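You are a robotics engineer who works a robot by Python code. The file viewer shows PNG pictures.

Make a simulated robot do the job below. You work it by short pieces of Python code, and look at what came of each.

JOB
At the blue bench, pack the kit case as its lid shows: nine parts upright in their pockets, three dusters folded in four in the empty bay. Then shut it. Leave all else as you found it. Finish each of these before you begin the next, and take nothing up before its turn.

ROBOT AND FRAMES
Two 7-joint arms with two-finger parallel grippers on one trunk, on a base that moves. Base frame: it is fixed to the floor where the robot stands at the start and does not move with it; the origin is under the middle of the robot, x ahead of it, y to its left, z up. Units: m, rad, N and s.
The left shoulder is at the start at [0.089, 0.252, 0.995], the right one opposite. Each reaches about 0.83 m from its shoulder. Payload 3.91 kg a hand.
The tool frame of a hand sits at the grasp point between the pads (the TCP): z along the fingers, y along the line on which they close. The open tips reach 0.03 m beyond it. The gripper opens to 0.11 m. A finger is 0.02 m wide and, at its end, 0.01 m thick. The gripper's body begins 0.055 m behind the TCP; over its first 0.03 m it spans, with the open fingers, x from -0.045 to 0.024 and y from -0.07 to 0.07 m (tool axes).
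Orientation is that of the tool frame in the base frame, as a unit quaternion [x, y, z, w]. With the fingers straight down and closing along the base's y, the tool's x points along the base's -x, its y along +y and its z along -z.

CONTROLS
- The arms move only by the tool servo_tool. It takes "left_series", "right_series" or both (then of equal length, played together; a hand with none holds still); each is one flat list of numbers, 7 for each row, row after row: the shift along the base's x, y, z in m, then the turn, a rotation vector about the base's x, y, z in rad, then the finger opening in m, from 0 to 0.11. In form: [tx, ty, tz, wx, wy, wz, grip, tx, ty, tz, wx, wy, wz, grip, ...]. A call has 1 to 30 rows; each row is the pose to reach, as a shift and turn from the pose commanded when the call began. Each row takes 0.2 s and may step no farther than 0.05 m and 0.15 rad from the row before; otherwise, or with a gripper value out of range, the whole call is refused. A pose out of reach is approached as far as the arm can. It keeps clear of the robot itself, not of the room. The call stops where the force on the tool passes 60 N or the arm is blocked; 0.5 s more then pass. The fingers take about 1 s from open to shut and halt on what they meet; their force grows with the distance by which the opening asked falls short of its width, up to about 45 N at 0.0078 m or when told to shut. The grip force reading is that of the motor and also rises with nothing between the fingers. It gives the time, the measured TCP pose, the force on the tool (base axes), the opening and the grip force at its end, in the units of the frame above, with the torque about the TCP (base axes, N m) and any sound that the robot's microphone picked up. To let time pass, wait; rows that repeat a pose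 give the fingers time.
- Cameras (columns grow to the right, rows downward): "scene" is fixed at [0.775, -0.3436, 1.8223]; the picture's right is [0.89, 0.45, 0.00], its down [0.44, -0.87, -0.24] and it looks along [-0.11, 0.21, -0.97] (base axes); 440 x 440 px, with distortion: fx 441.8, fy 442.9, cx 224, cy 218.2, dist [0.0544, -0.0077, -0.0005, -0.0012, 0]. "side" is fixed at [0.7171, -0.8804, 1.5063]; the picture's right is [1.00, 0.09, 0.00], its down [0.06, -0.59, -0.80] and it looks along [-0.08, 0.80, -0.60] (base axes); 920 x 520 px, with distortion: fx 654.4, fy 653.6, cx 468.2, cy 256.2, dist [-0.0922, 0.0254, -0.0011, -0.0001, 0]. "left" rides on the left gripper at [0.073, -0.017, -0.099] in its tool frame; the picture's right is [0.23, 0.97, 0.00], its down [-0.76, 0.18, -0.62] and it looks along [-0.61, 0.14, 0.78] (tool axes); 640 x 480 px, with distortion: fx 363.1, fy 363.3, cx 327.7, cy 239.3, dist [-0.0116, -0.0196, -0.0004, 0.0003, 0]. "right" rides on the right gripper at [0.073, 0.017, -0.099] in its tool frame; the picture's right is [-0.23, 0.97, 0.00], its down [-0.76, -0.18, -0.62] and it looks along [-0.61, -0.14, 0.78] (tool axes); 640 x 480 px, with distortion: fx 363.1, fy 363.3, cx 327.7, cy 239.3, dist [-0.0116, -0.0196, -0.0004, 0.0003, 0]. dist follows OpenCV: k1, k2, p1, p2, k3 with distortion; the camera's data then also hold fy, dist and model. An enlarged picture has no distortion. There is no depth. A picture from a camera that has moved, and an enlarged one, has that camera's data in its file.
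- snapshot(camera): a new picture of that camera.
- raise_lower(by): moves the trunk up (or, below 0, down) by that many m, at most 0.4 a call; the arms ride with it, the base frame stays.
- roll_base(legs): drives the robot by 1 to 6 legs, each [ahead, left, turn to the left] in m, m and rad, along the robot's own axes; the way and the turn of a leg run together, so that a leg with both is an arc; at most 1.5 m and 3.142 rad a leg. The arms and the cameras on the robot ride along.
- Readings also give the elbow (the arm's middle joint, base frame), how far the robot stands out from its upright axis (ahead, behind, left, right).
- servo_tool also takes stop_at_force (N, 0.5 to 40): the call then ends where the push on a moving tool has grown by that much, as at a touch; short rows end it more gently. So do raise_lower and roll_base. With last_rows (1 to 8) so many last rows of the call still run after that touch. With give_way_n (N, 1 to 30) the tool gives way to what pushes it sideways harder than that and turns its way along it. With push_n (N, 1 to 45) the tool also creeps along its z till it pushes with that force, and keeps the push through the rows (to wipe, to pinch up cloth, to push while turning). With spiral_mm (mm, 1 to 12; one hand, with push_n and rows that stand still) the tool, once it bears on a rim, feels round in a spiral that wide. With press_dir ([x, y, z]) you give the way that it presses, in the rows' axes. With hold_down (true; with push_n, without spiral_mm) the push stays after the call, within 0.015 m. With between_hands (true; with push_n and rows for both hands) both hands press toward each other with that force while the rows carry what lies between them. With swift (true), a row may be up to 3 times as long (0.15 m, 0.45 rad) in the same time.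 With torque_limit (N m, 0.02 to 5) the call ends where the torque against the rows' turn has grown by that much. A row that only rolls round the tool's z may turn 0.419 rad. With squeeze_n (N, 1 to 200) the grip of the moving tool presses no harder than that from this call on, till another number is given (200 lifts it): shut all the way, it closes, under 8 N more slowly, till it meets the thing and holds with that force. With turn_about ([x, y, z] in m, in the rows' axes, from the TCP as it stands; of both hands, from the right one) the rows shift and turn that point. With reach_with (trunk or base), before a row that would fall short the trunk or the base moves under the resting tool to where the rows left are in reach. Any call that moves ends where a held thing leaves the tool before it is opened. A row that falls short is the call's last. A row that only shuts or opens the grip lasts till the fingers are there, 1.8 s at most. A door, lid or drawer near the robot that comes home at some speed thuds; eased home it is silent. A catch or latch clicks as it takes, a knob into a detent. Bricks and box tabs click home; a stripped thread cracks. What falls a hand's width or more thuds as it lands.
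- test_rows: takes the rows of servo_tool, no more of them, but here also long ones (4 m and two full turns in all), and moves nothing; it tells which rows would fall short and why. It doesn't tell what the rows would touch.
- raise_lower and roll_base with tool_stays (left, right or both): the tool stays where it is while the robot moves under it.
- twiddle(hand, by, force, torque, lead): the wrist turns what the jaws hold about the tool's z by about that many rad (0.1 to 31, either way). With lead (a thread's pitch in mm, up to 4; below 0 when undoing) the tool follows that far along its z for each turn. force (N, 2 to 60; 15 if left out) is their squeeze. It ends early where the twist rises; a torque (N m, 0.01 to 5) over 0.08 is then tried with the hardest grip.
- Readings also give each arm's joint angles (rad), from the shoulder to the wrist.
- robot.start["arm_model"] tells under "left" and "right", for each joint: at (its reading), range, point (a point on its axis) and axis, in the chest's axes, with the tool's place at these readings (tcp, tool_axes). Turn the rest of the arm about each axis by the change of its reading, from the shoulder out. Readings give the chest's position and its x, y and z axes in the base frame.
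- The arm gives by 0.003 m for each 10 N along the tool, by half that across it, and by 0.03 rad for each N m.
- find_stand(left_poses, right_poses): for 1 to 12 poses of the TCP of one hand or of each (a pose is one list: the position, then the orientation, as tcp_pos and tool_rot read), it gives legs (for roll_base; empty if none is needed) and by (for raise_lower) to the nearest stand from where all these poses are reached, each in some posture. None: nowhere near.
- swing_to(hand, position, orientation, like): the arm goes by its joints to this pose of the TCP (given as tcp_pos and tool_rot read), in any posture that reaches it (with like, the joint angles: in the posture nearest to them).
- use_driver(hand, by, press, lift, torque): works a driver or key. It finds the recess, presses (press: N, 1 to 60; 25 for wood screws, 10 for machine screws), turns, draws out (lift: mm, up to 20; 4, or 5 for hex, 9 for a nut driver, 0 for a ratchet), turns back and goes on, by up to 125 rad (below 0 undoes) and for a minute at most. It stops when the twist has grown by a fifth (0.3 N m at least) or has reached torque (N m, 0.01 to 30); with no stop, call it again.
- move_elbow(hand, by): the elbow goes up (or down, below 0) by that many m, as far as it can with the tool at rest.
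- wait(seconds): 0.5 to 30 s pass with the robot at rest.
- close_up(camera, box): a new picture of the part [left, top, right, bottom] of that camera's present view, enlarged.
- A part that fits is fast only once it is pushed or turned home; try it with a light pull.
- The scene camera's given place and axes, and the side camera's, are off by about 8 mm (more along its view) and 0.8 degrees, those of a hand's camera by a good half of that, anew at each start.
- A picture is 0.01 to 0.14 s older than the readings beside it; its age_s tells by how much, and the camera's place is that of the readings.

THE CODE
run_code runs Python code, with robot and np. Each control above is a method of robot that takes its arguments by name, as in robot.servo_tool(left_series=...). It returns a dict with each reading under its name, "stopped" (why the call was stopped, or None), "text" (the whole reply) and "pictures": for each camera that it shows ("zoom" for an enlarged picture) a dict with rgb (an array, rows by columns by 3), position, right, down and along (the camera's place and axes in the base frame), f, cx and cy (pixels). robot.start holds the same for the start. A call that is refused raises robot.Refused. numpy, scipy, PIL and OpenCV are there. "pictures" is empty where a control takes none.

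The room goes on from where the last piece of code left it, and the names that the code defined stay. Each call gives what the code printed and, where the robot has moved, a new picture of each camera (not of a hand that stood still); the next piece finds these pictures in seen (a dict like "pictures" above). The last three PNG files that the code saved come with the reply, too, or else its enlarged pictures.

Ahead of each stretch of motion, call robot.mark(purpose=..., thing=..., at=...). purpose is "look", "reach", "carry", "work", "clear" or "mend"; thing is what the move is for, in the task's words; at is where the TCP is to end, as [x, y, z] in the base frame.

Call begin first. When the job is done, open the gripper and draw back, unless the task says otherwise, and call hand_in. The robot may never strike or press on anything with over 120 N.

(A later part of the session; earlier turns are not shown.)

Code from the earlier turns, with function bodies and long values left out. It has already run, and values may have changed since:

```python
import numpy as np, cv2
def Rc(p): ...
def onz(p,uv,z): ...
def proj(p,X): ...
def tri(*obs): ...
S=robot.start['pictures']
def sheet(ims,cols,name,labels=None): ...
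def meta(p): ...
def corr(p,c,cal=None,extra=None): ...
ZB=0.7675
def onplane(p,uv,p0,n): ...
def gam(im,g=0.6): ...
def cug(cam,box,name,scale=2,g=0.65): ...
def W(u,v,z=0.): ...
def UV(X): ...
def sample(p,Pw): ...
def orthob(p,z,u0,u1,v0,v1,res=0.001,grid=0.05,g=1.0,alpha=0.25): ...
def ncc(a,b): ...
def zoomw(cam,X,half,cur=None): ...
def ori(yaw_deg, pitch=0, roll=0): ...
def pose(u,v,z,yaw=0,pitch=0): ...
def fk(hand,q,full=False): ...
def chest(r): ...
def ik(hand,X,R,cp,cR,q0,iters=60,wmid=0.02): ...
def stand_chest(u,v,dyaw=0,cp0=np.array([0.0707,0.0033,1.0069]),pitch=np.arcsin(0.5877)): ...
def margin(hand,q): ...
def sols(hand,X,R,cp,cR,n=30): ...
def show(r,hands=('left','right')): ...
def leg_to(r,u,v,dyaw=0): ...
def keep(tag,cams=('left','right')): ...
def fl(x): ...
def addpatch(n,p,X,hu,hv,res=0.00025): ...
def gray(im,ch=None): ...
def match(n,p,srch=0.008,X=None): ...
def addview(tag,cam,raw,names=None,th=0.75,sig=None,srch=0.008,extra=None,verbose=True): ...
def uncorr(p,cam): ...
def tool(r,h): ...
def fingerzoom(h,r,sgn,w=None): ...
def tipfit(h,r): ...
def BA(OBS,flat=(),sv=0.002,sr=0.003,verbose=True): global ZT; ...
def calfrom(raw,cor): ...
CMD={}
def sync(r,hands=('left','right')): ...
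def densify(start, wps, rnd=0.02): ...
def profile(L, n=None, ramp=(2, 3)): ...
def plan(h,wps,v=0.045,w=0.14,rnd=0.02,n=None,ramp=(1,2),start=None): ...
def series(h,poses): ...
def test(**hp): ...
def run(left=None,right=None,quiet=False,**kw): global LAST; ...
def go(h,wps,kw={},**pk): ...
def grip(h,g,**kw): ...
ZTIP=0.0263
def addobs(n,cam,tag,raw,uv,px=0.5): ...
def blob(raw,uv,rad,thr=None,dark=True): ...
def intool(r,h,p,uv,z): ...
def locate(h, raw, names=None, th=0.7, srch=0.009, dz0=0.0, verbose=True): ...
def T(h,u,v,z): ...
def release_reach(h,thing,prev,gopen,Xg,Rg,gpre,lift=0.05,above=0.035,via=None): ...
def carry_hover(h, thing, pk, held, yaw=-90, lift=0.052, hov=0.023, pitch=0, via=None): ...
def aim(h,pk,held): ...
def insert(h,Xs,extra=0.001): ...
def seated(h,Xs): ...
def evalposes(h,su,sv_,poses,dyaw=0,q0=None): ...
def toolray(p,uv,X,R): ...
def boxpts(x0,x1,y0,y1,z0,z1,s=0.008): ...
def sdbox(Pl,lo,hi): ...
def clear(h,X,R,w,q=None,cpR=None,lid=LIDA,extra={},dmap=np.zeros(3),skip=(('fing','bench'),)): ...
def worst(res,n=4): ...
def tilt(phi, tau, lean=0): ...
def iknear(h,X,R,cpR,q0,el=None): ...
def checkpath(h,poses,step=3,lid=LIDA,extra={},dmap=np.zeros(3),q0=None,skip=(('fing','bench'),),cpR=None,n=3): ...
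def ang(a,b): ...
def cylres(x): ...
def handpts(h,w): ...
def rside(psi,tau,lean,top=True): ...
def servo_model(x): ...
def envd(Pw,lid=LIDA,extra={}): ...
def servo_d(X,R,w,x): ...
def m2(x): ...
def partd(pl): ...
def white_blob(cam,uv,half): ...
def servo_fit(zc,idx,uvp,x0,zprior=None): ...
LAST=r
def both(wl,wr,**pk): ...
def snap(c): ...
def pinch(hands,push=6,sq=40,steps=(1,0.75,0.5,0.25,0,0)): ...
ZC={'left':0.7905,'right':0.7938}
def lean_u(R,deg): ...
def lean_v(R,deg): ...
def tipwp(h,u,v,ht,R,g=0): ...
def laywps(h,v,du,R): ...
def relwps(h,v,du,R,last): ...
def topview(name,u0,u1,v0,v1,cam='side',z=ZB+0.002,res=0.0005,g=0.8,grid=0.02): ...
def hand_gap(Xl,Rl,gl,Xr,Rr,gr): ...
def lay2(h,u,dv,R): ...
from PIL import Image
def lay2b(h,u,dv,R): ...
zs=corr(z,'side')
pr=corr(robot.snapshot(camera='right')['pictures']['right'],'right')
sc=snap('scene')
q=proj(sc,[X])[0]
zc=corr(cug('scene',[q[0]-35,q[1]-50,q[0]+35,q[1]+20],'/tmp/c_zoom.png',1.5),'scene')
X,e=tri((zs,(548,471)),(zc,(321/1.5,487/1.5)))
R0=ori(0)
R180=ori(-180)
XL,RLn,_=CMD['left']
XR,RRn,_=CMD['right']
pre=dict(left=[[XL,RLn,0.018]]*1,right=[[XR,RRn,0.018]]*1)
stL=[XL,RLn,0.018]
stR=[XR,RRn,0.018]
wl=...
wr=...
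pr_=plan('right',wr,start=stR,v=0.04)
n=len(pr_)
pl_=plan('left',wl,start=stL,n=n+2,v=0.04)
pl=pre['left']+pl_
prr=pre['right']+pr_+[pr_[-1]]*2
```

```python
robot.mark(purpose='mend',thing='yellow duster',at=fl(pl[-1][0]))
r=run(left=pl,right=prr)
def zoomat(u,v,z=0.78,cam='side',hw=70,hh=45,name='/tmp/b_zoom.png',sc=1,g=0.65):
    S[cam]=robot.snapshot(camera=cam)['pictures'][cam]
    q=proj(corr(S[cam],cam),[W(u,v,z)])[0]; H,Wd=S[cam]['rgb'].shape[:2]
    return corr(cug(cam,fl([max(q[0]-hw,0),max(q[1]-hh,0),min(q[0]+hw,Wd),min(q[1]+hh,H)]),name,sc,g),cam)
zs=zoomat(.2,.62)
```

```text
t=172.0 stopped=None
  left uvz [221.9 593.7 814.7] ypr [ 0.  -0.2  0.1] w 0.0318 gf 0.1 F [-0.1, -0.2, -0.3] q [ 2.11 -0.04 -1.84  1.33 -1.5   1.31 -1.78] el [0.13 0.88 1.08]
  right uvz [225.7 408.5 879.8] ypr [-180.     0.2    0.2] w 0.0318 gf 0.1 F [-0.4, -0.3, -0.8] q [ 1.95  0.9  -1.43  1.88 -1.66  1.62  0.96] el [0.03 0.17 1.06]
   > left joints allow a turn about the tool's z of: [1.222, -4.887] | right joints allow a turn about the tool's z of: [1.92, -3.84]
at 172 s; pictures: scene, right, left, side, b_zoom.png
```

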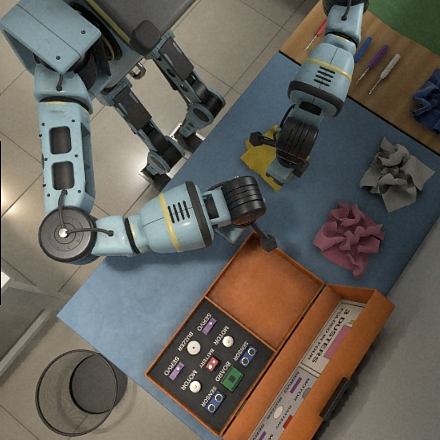

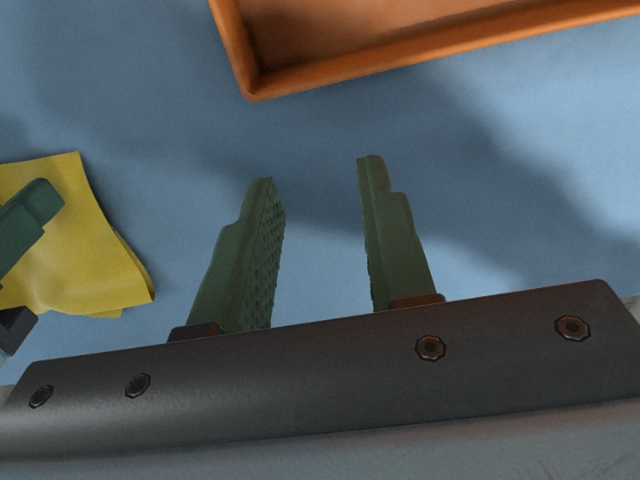

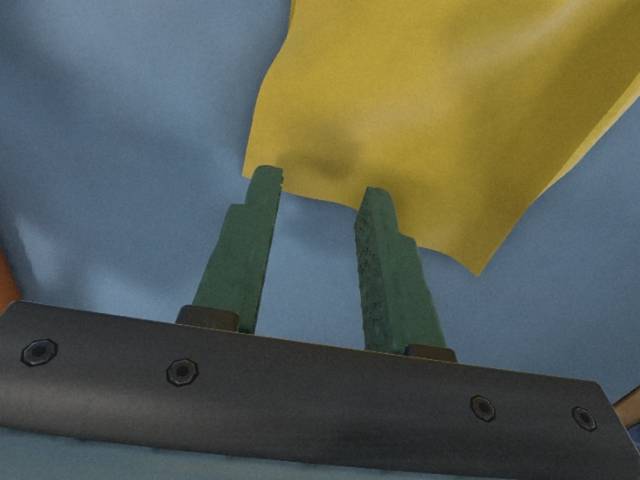

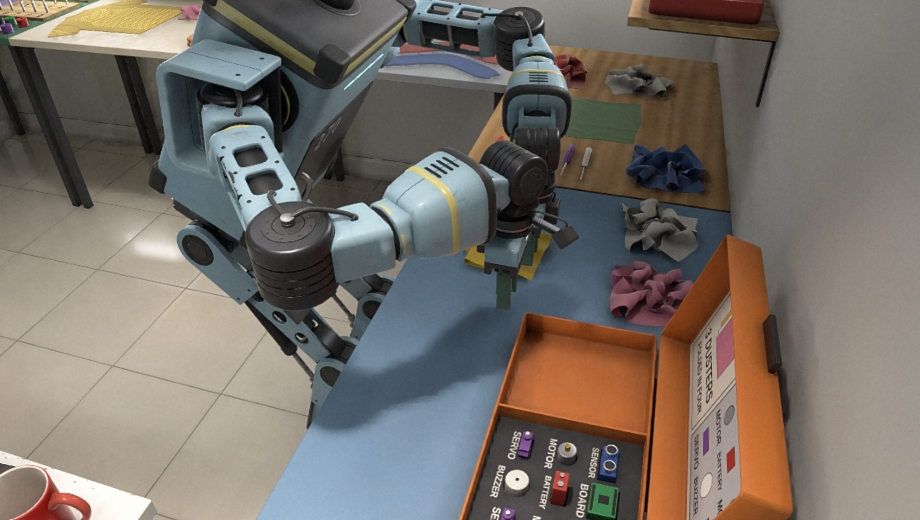

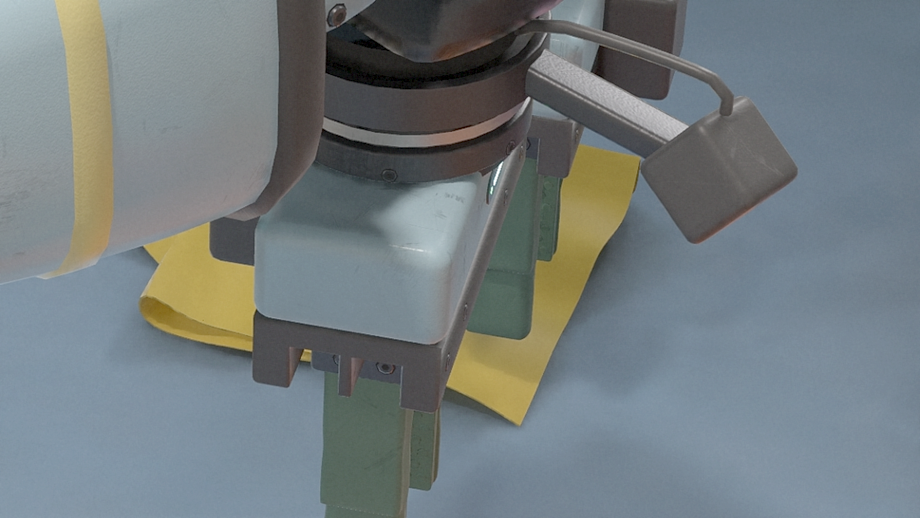

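```python
pl_img=snap('left'); 
for nm,px in dict(D=(243,176),fold=(479,276),e1=(300,194),e2=(355,210),e3=(440,251),s1=(262,80),s2=(290,20)).items():
    print(nm,np.round(UV(onz(pl_img,px,ZC['left']-ZTIP+0.001))*1000,1))
z1=cug('right',[0,130,180,330],'/tmp/r_zoom.png',1)
zc=zoomat(.19,.63,cam='scene',hw=40,hh=40,name='/tmp/c_zoom.png',sc=1.6)
```

```text
D [232.7 559.7 765.2]
fold [266.3 694.5 765.2]
e1 [236.2 586.5 765.2]
e2 [239.  614.1 765.2]
e3 [254.  665.2 765.2]
s1 [189.5 563.1 765.2]
s2 [167.3 570.2 765.2]
at 172 s; pictures: r_zoom.png, c_zoom.png
```

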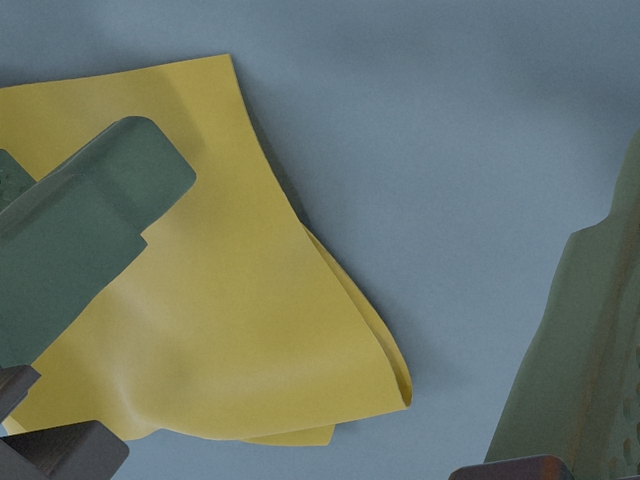

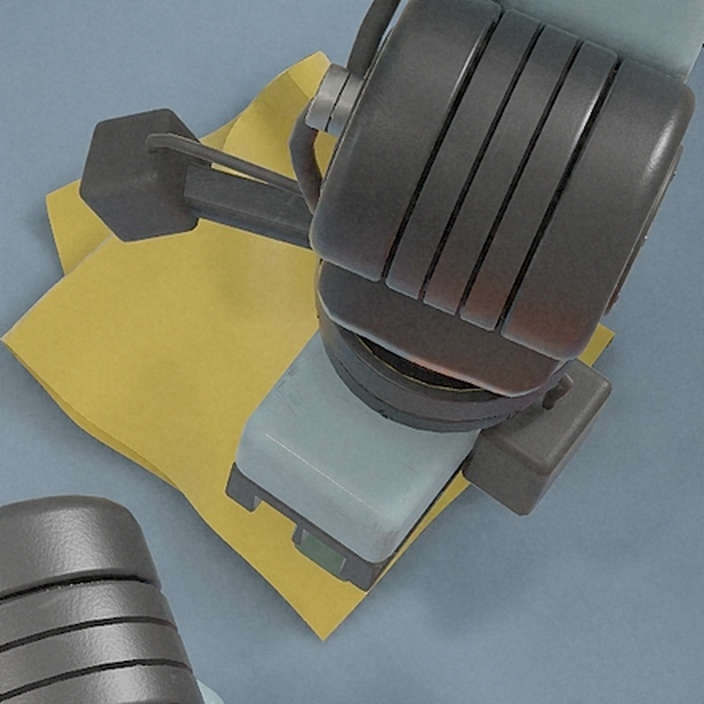

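```python
Rp=ori(-5)
robot.mark(purpose='mend',thing='yellow duster',at=fl(tipwp('left',.2235,.589,0,Rp)[0]))
r=go('left',[tipwp('left',.2235,.589,.012,Rp,0.032),tipwp('left',.2235,.589,-.0005,Rp,0.032)],v=0.02)
r=run(left=[CMD['left']]*2,push_n=6)
print(r['left_contact_force'])
if r['left_contact_force'][2]>4.0:
    r=pinch(['left'],6,steps=(0.66,0.33,0,0))
```

```text
t=173.0 stopped=None
  left uvz [222.1 589.6 791.3] ypr [-4.8 -0.2  0.3] w 0.0318 gf 0.4 F [-0.7, 0.8, 12.2] q [ 2.06 -0.07 -1.86  1.28 -1.52  1.29 -1.87] el [0.13 0.87 1.07]
   > left joints allow a turn about the tool's z of: [1.047, -4.887]
t=173.6 stopped=None
  left uvz [222.  589.6 791.5] ypr [-4.8 -0.2  0.3] w 0.0318 gf 0.5 F [0.3, -0.1, 5.0] q [ 2.06 -0.07 -1.86  1.28 -1.52  1.29 -1.87] el [0.13 0.87 1.07]
   > left joints allow a turn about the tool's z of: [1.047, -4.887]
[0.3, -0.1, 5.0]
t=175.8 stopped=None
  left uvz [223.  589.5 791.3] ypr [-4.9 -0.3  0.3] w 0.0018 gf 45.5 F [-0.1, 0.6, 5.8] q [ 2.06 -0.07 -1.86  1.28 -1.52  1.29 -1.88] el [0.13 0.87 1.07]
   > left joints allow a turn about the tool's z of: [1.047, -4.887]
at 176 s; pictures: scene, left, side
```

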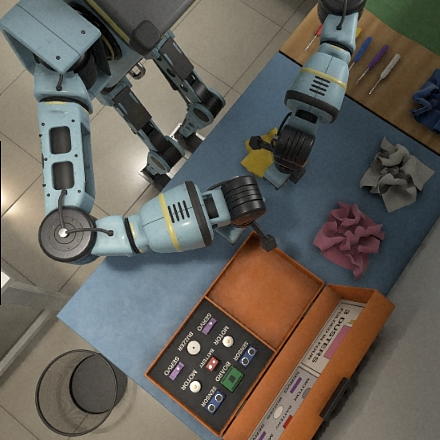

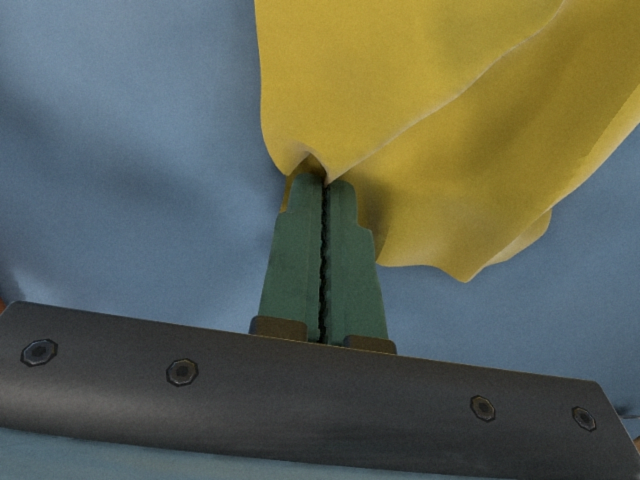

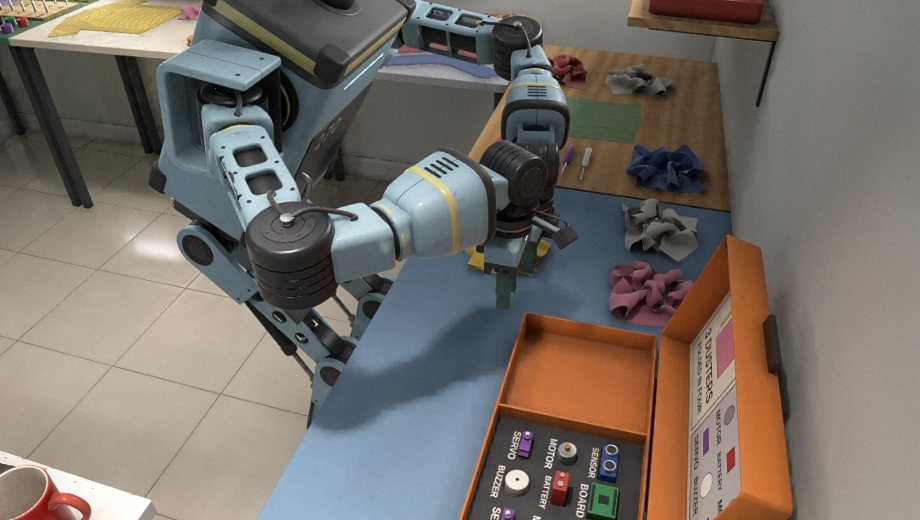

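```python
wl=[tipwp('left',.226,.595,.035,Rp),tipwp('left',.245,.68,.115,R0),tipwp('left',.27,.79,.105,R0)]
pl=plan('left',wl,v=0.035)
robot.mark(purpose='mend',thing='yellow duster',at=fl(pl[-1][0]))
r=run(left=pl)
zs=zoomat(.2,.65,hw=80,hh=55)
zc=zoomat(.2,.64,cam='scene',hw=50,hh=50,name='/tmp/c_zoom.png',sc=1.6)
pr=snap('right'); Image.fromarray(gam(pr['rgb'],.8)).save('/tmp/r.png')
```

```text
t=178.2 stopped=None
  left uvz [269.2 790.4 892.7] ypr [-0.1  0.  -0.1] w 0.0018 gf 45.1 F [0.1, -0.4, -0.1] q [ 2.26  0.48 -1.81  1.61 -1.44  1.4  -2.04] el [0.11 1.05 1.13]
   > left joints allow a turn about the tool's z of: [0.873, -5.236]
at 179 s; pictures: scene, left, side, b_zoom.png, c_zoom.png, r.png
```

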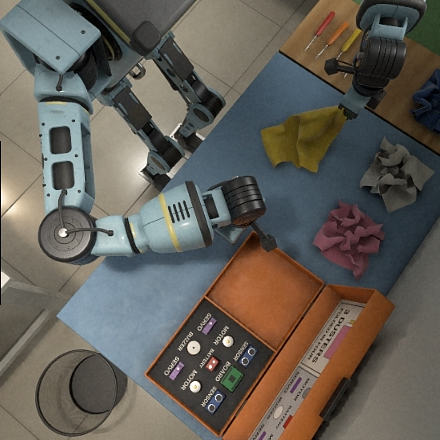

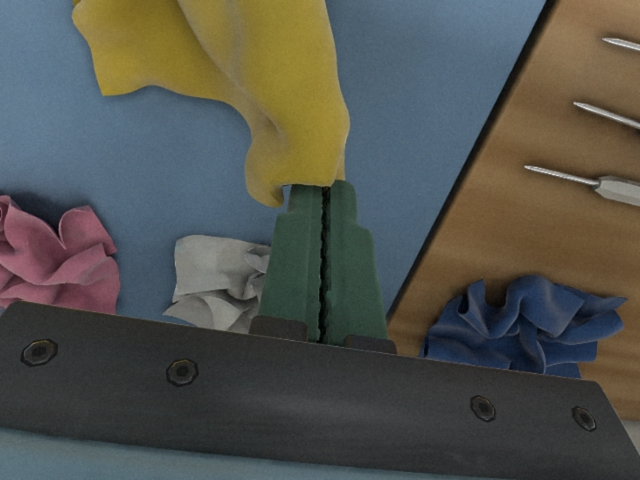

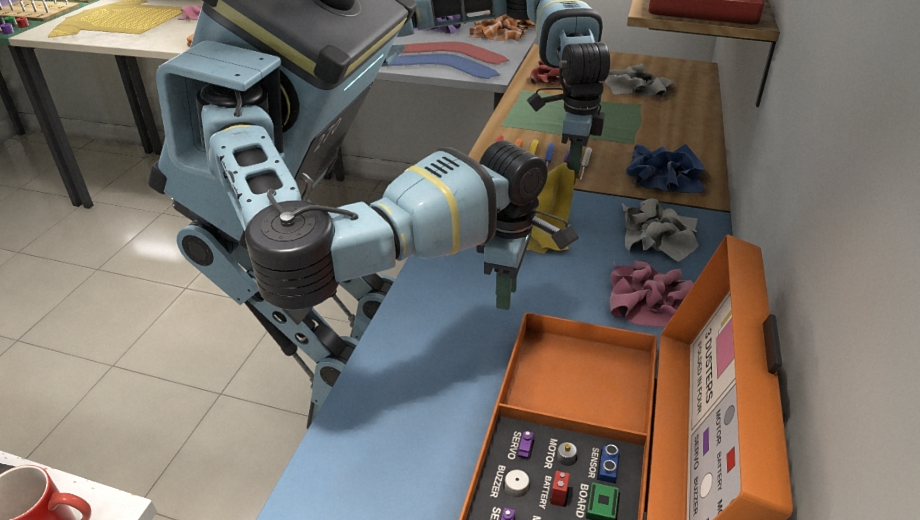

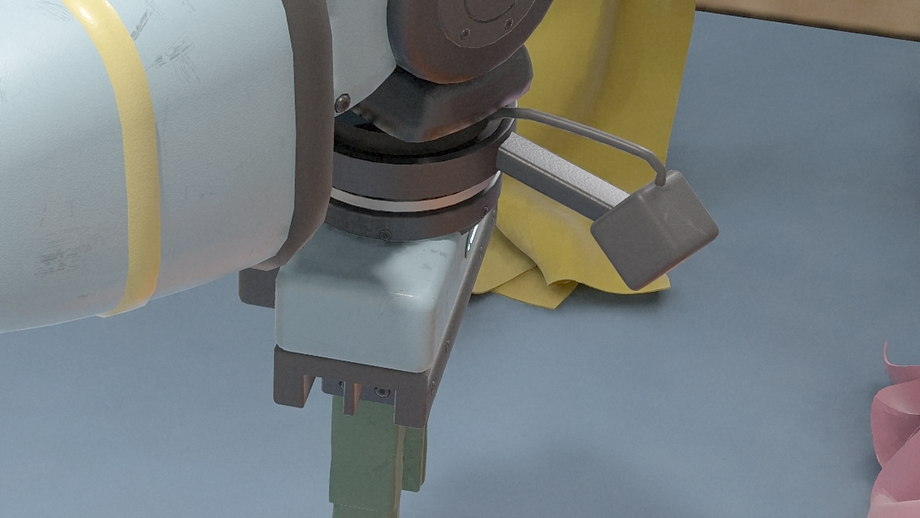

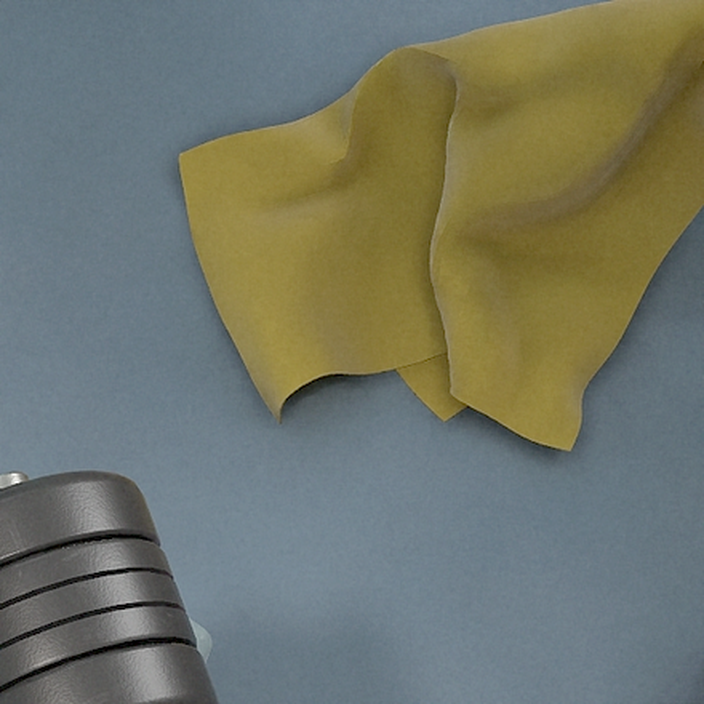

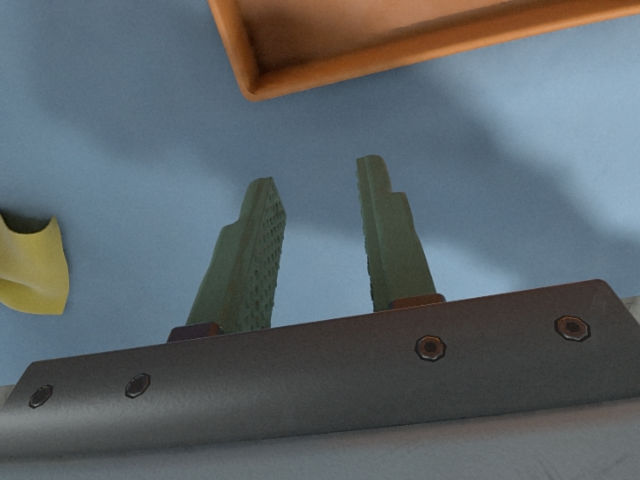

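```python
zc=corr(cug('scene',[255,95,355,195],'/tmp/c_zoom.png',2,0.6),'scene')
zc2=corr(cug('scene',[258,118,328,180],'/tmp/c2_zoom.png',2,0.5),'scene')
zl=corr(cug('left',[50,0,370,240],'/tmp/l_zoom.png',1.4,0.7),'left')
print(zc['rgb'].shape,zc2['rgb'].shape)
```

```text
(440, 440, 3) (440, 440, 3)
at 179 s; pictures: c_zoom.png, c2_zoom.png, l_zoom.png
```

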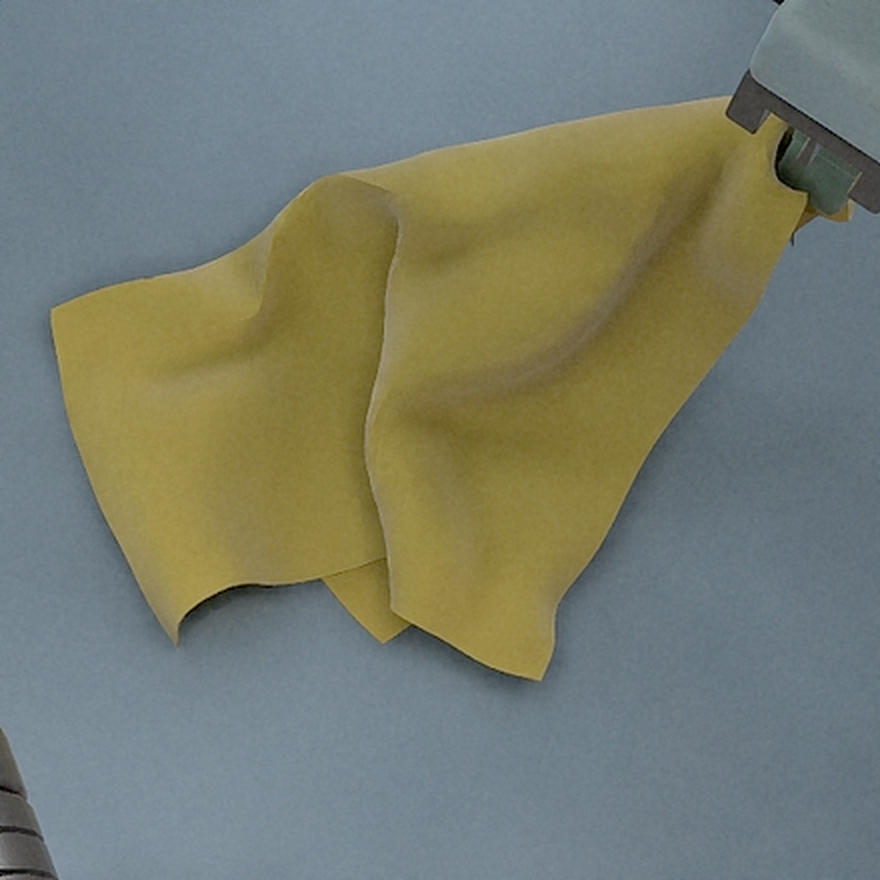

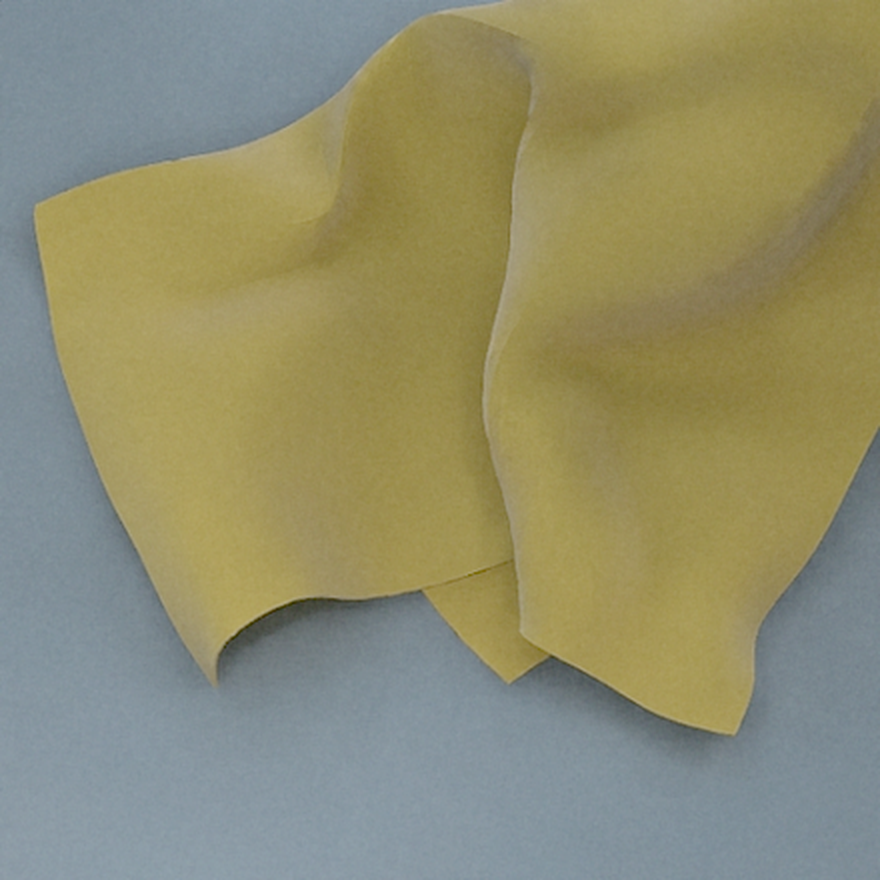

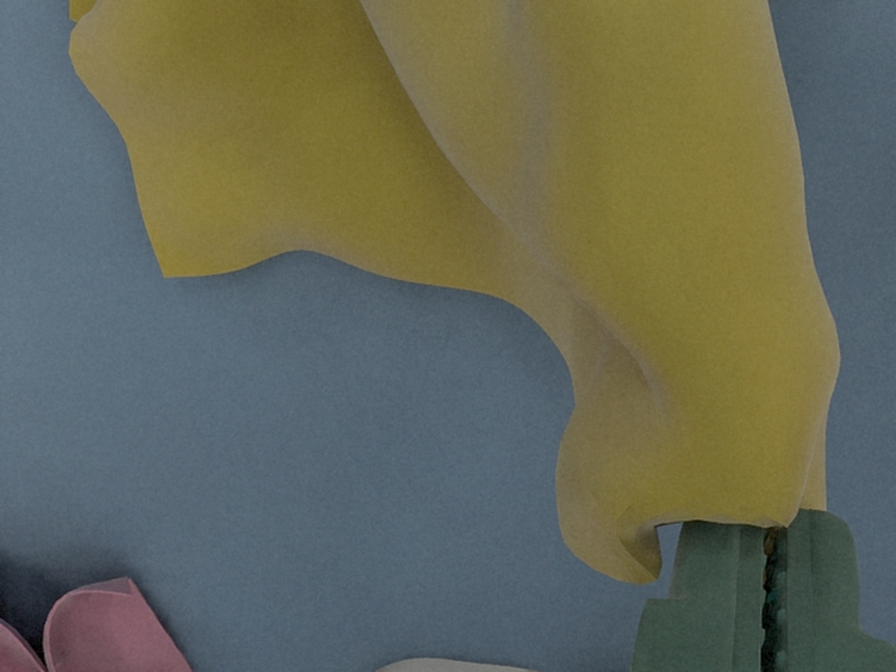

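```python
Xt,Rt=tool(LAST,'left'); tip=Xt+Rt.apply([0,0,ZTIP]); print('tip',UV(tip)*1000)
for nm,px in dict(a=(52,312),b=(178,642),c=(385,640),d=(540,680),e=(395,605),f=(370,450),g=(400,220),h=(330,175),i=(260,240),j=(556,605),k=(640,470)).items():
    X=onz(zc,(px[0]/2,px[1]/2),ZB+.003); print(nm,np.round(UV(X)*1000), round(np.linalg.norm(X-tip)*1000))
X,e=tri((zc,(270,340)),(zl,(163/1.4,277/1.4))); print(UV(X)*1000,e)
pr=snap('right'); zr=corr(cug('right',[0,190,120,330],'/tmp/r_zoom.png',1.3,0.7),'right')
```

```text
tip [269.2498 790.3003 866.4001]
a [103. 668. 770.] 227
b [194. 606. 770.] 221
c [241. 643. 770.] 178
d [284. 660. 770.] 162
e [237. 654. 770.] 170
f [203. 689. 770.] 154
g [168. 756. 770.] 144
h [143. 755. 770.] 162
i [139. 725. 770.] 175
j [274. 682. 770.] 145
k [270. 732. 770.] 112
[285.3547 660.4291 772.1225] [0.0019, 0.0019]
at 179 s; pictures: r_zoom.png
```

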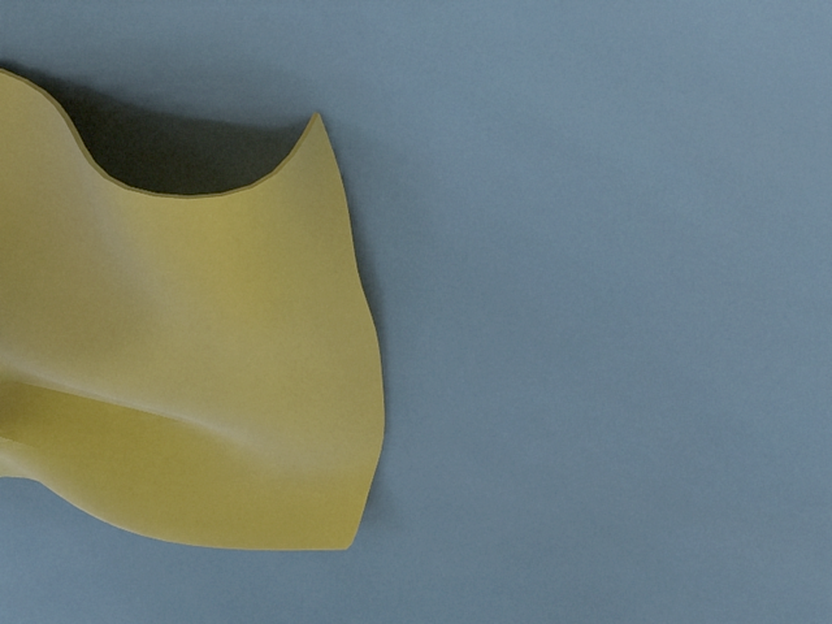

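```python
wl=[tipwp('left',.25,.85,.10,ori(25))]
wr=[tipwp('right',.25,.60,.075,R180,0.032),tipwp('right',.266,.690,.060,R180,0.032)]
pp=both(wl,wr,v=0.04)
print(test(**pp),[round(float(hand_gap(*a,*b)[0]),3) for a,b in zip(pp['left'],pp['right'])])
checkpath('left',pp['left'],4); checkpath('right',pp['right'],4)
print(hand_gap(*pp['left'][-1],*tipwp('right',.266,.690,0,R180,0.032)))
```

```text
every row is in reach [0.242, 0.213, 0.184, 0.155, 0.126, 0.097, 0.069, 0.048, 0.037]
0 [268. 795. 895.] e0.000 m0.60 el [0.11 1.05 1.13] [('fore-shelf', 38), ('wrist-shelf', 56), ('body-shelf', 88)]
4 [258. 826. 893.] e0.000 m0.61 el [0.09 1.08 1.13] [('wrist-shelf', 42), ('fore-shelf', 43), ('body-shelf', 85)]
8 [250. 850. 890.] e0.000 m0.62 el [0.08 1.1  1.13] [('wrist-shelf', 38), ('fore-shelf', 52), ('body-shelf', 87)]
0 [228. 434. 882.] e0.000 m0.39 el [0.04 0.19 1.06] [('fing-case', 52), ('body-case', 136), ('cam-case', 165)]
4 [247. 577. 871.] e0.000 m0.39 el [0.11 0.3  1.05] [('fing-case', 122), ('body-case', 151), ('body-bench', 161)]
8 [266. 690. 854.] e0.000 m0.42 el [0.13 0.41 1.04] [('body-bench', 144), ('wrist-shelf', 161), ('cam-bench', 174)]
(np.float64(0.06222016611607981), np.float64(0.1876349914061875))
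at 179 s; pictures: scene, side
```

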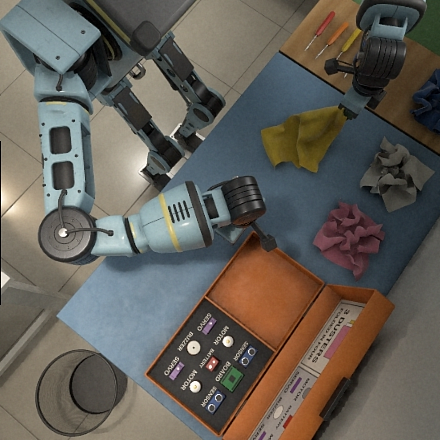

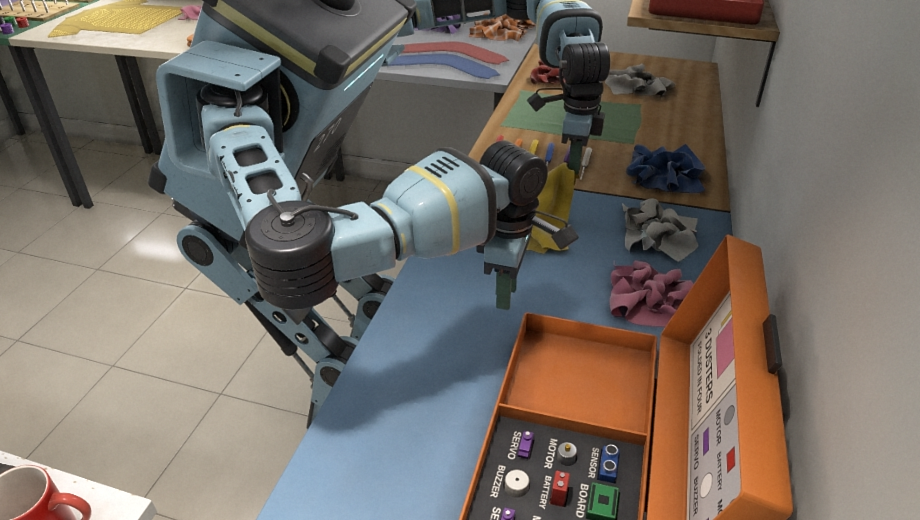

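```python
wl=[tipwp('left',.258,.81,.095,lean_v(ori(15),-24))]
wr=[tipwp('right',.25,.60,.06,R180,0.032),tipwp('right',.266,.684,.040,R180,0.032)]
pp=both(wl,wr,v=0.04,w=0.1)
print(test(**pp),[round(float(hand_gap(*a,*b)[0]),3) for a,b in zip(pp['left'],pp['right'])])
checkpath('left',pp['left'],4); checkpath('right',pp['right'],4)
print(hand_gap(*pp['left'][-1],*tipwp('right',.266,.695,0,R180,0.032)))
```

```text
every row is in reach [0.244, 0.216, 0.189, 0.162, 0.134, 0.106, 0.08, 0.06, 0.051]
0 [269. 793. 894.] e0.000 m0.62 el [0.1  1.06 1.13] [('fore-shelf', 36), ('wrist-shelf', 52), ('body-shelf', 88)]
4 [263. 808. 888.] e0.000 m0.76 el [0.08 1.1  1.11] [('wrist-shelf', 27), ('fore-shelf', 43), ('body-shelf', 92)]
8 [258. 821. 883.] e0.000 m0.77 el [0.06 1.13 1.09] [('wrist-shelf', 39), ('fore-shelf', 58), ('body-shelf', 90)]
0 [228. 433. 880.] e0.000 m0.39 el [0.04 0.19 1.06] [('fing-case', 51), ('body-case', 134), ('cam-case', 164)]
4 [247. 574. 858.] e0.000 m0.41 el [0.11 0.3  1.04] [('fing-case', 116), ('body-case', 139), ('body-bench', 148)]
8 [266. 684. 834.] e0.000 m0.45 el [0.13 0.41 1.03] [('body-bench', 124), ('cam-bench', 154), ('wrist-shelf', 174)]
(np.float64(0.04644676272820038), np.float64(0.21585342374015024))
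at 179 s; pictures: scene, side
```

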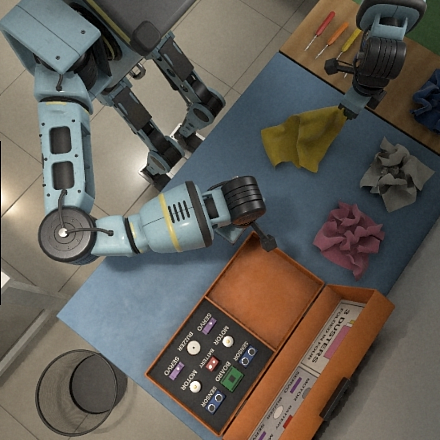

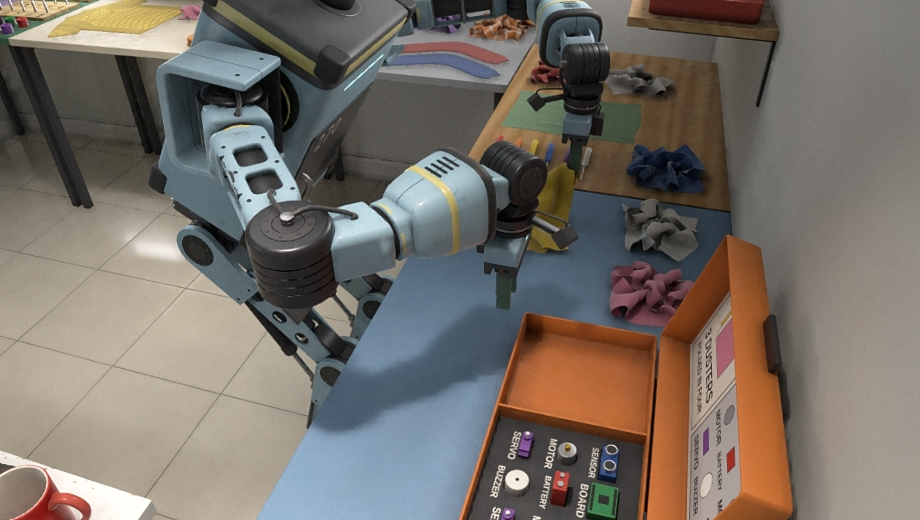

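```python
wl=[tipwp('left',.246,.805,.095,lean_v(ori(15),-24))]
pp=both(wl,wr,v=0.04,w=0.1)
checkpath('left',pp['left'],2)
robot.mark(purpose='mend',thing='yellow duster',at=fl(pp['right'][-1][0]))
r=run(**pp)
zs=zoomat(.24,.69,hw=70,hh=45)
pr=snap('right'); Image.fromarray(gam(pr['rgb'],.7)).resize((1280,960),Image.LANCZOS).save('/tmp/r.png')
```

```text
0 [268. 792. 894.] e0.000 m0.62 el [0.1  1.06 1.13] [('fore-shelf', 36), ('wrist-shelf', 53), ('body-shelf', 89)]
2 [262. 799. 891.] e0.000 m0.69 el [0.09 1.08 1.12] [('fore-shelf', 39), ('wrist-shelf', 39), ('body-shelf', 89)]
4 [256. 805. 888.] e0.000 m0.77 el [0.08 1.1  1.11] [('wrist-shelf', 34), ('fore-shelf', 48), ('body-shelf', 95)]
6 [250. 812. 885.] e0.000 m0.75 el [0.07 1.12 1.1 ] [('wrist-shelf', 40), ('fore-shelf', 60), ('body-shelf', 96)]
8 [246. 816. 883.] e0.000 m0.72 el [0.06 1.14 1.09] [('wrist-shelf', 48), ('fore-shelf', 67), ('body-shelf', 96)]
t=180.8 stopped=None
  left uvz [245.4 815.9 880.9] ypr [ 13.9  -6.  -23.3] w 0.0018 gf 45.1 F [-1.2, -0.1, 0.9] q [ 2.12  0.79 -1.69  1.79 -1.35  1.11 -1.94] el [0.06 1.14 1.09]
  right uvz [266.2 683.3 829.2] ypr [179.9   0.1   0.4] w 0.0318 gf 0.0 F [-0.6, -0.3, -0.3] q [ 1.92  0.12 -1.51  1.32 -1.76  1.57  1.2 ] el [0.13 0.41 1.03]
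   > left joints allow a turn about the tool's z of: [1.047, -5.411] | right joints allow a turn about the tool's z of: [1.745, -4.189]
at 181 s; pictures: scene, right, left, side, b_zoom.png, r.png
```

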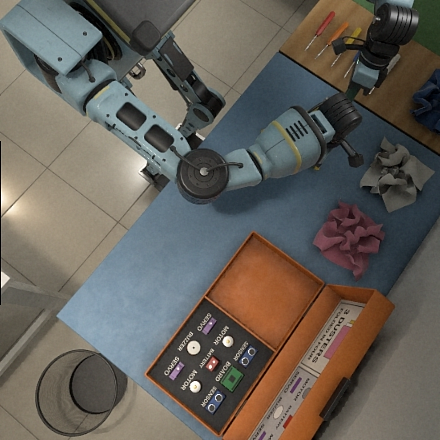

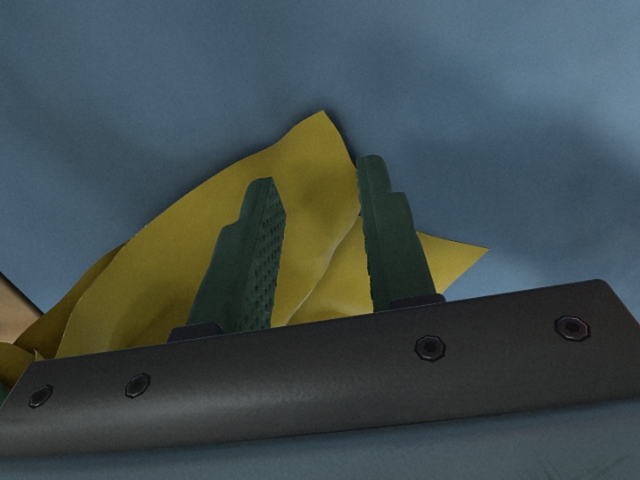

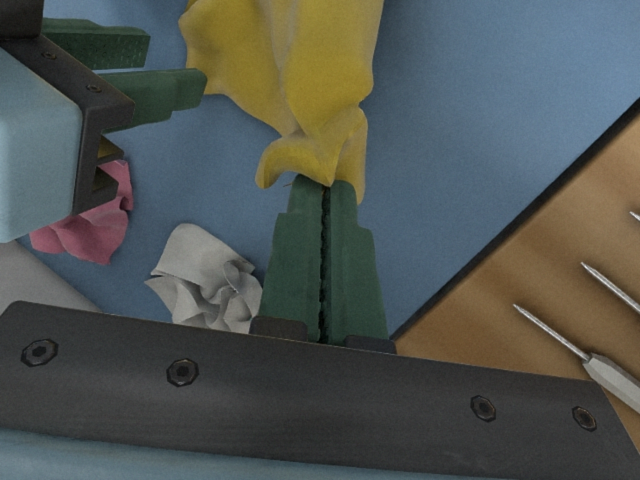

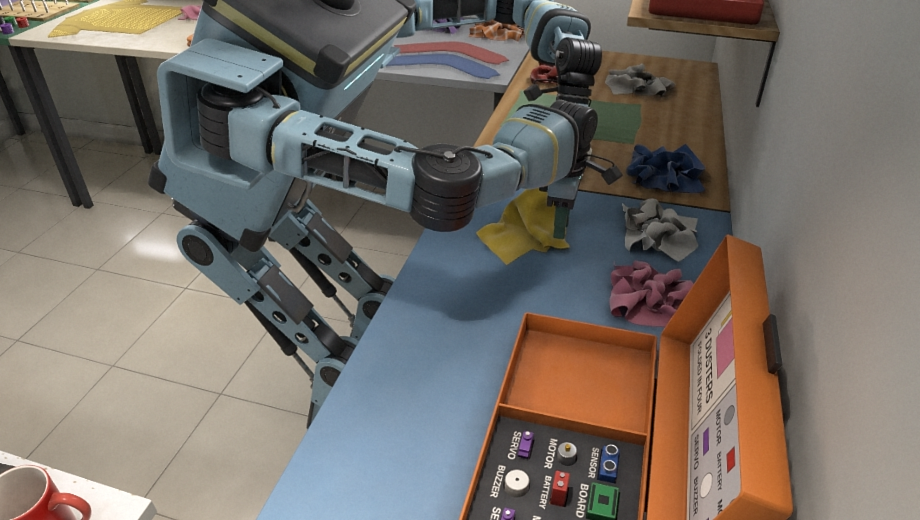

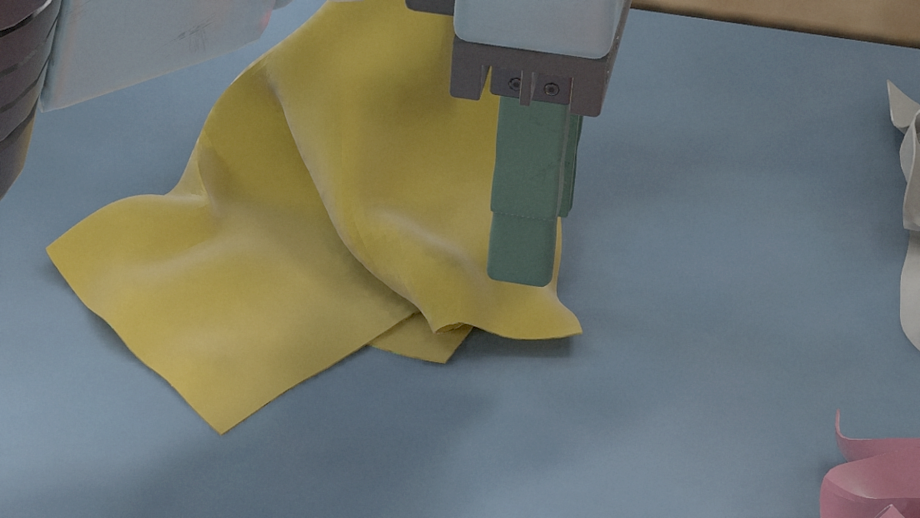

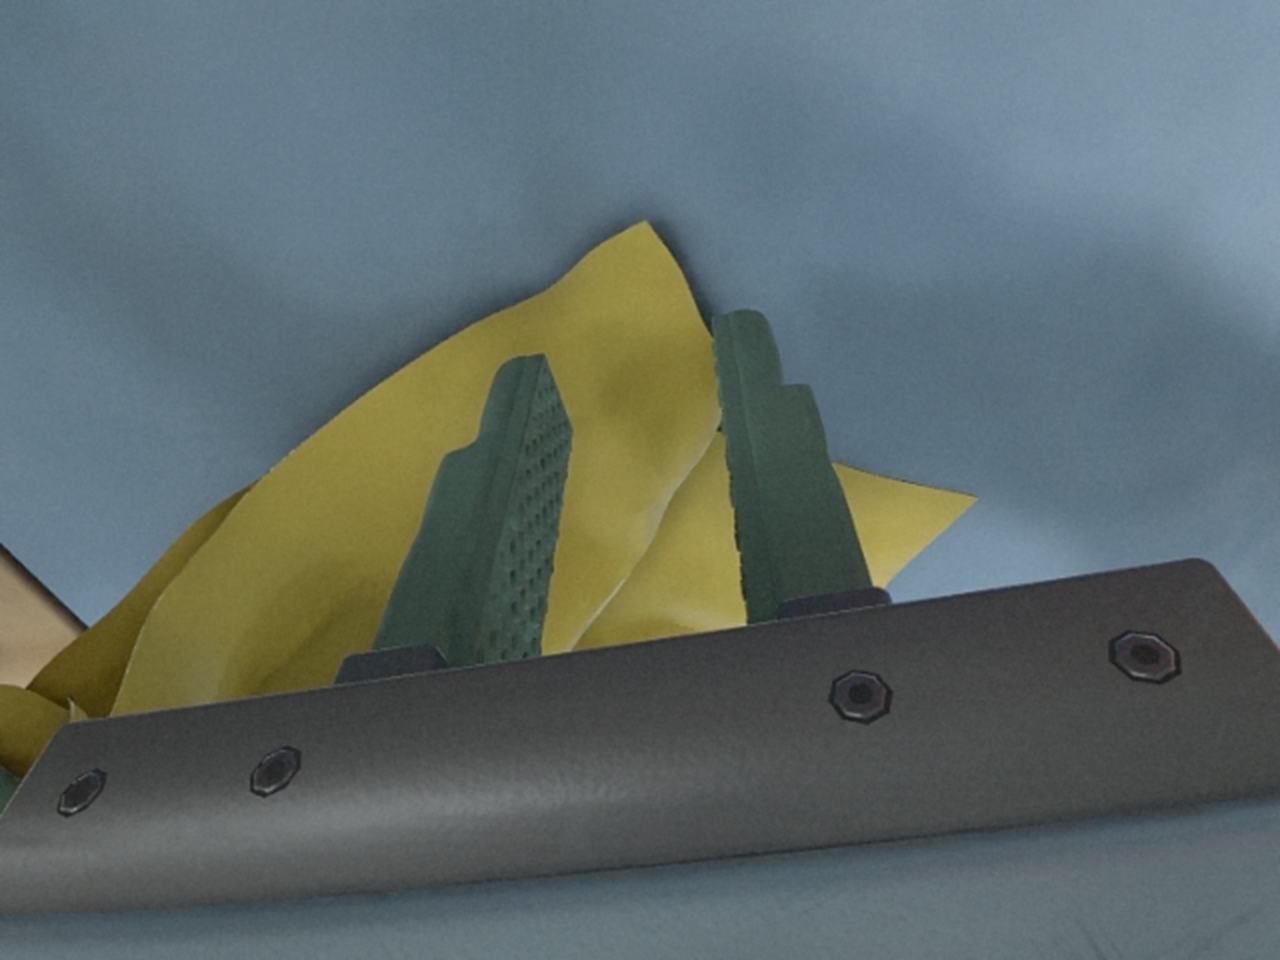

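```python
zb=ZC['right']-ZTIP
for nm,px in dict(d=(646,221),t1=(545,290),t2=(470,327),t3=(350,405),s1=(683,272),s2=(712,340),e=(722,425)).items():
    print(nm,np.round(UV(onz(pr,(px[0]/2,px[1]/2),zb+0.002))*1000,1),np.round(UV(onz(pr,(px[0]/2,px[1]/2),zb+0.008))*1000,1))
print(UV(onz(zs,(581,333),ZB+.002))*1000)
Xt,Rt=tool(LAST,'right'); 
print(proj(zs,[Xt+Rt.apply([sx*0.01,sy*0.026,ZTIP]) for sx in(1,-1) for sy in(1,-1)]))
```

```text
d [285.6 677.1 769.5] [287.6 676.5 775.5]
t1 [275.4 703.7 769.5] [277.9 702.1 775.5]
t2 [270.6 724.3 769.5] [273.2 721.9 775.5]
t3 [257.  763.2 769.5] [260.1 759.4 775.5]
s1 [272.3 671.6 769.5] [274.9 671.2 775.5]
s2 [253.8 668.3 769.5] [257.  668.1 775.5]
e [228.6 670.3 769.5] [232.8 670.  775.5]
[284.4057 673.8079 769.5   ]
[[556.8268 274.5614]
 [581.5266 187.8001]
 [495.1524 264.8611]
 [521.7474 178.7155]]
at 181 s; pictures: none, as the robot has not moved
```

```python
Rq=ori(-163)
wr=[tipwp('right',.265,.700,.016,Rq,0.032),tipwp('right',.265,.700,.0008,Rq,0.032)]
pr_=plan('right',wr,v=0.02,w=0.14)
print([round(float(hand_gap(*CMD['left'],*b)[0]),3) for b in pr_])
robot.mark(purpose='mend',thing='yellow duster',at=fl(pr_[-1][0]))
r=run(right=pr_)
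r=run(right=[CMD['right']]*2,push_n=6)
if r['right_contact_force'][2]>4.0:
    r=pinch(['right'],6,steps=(0.66,0.33,0,0))
zs=zoomat(.24,.69,hw=50,hh=35)
```

```text
[0.047, 0.048, 0.042, 0.04]
t=181.8 stopped=None
  right uvz [266.  698.9 795.3] ypr [-162.9    0.1    0.1] w 0.0318 gf 0.1 F [-0.9, -1.0, 10.2] q [ 1.87  0.06 -1.56  1.24 -1.78  1.5   0.89] el [0.13 0.43 1.01]
   > right joints allow a turn about the tool's z of: [2.094, -3.84]
t=182.6 stopped=None
  right uvz [265.8 698.9 795.3] ypr [-162.9    0.1   -0. ] w 0.0318 gf 0.1 F [0.4, -1.2, 7.1] q [ 1.88  0.06 -1.56  1.25 -1.78  1.5   0.89] el [0.13 0.43 1.01]
   > right joints allow a turn about the tool's z of: [2.094, -3.84]
t=189.0 stopped=None
  right uvz [265.6 699.3 795.3] ypr [-162.6   -0.    -0.1] w 0.0000 gf 1.9 F [0.2, 0.5, 6.3] q [ 1.87  0.06 -1.56  1.25 -1.79  1.5   0.89] el [0.13 0.43 1.01]
   > right joints allow a turn about the tool's z of: [2.094, -3.84]
at 189 s; pictures: scene, right, side, b_zoom.png
```

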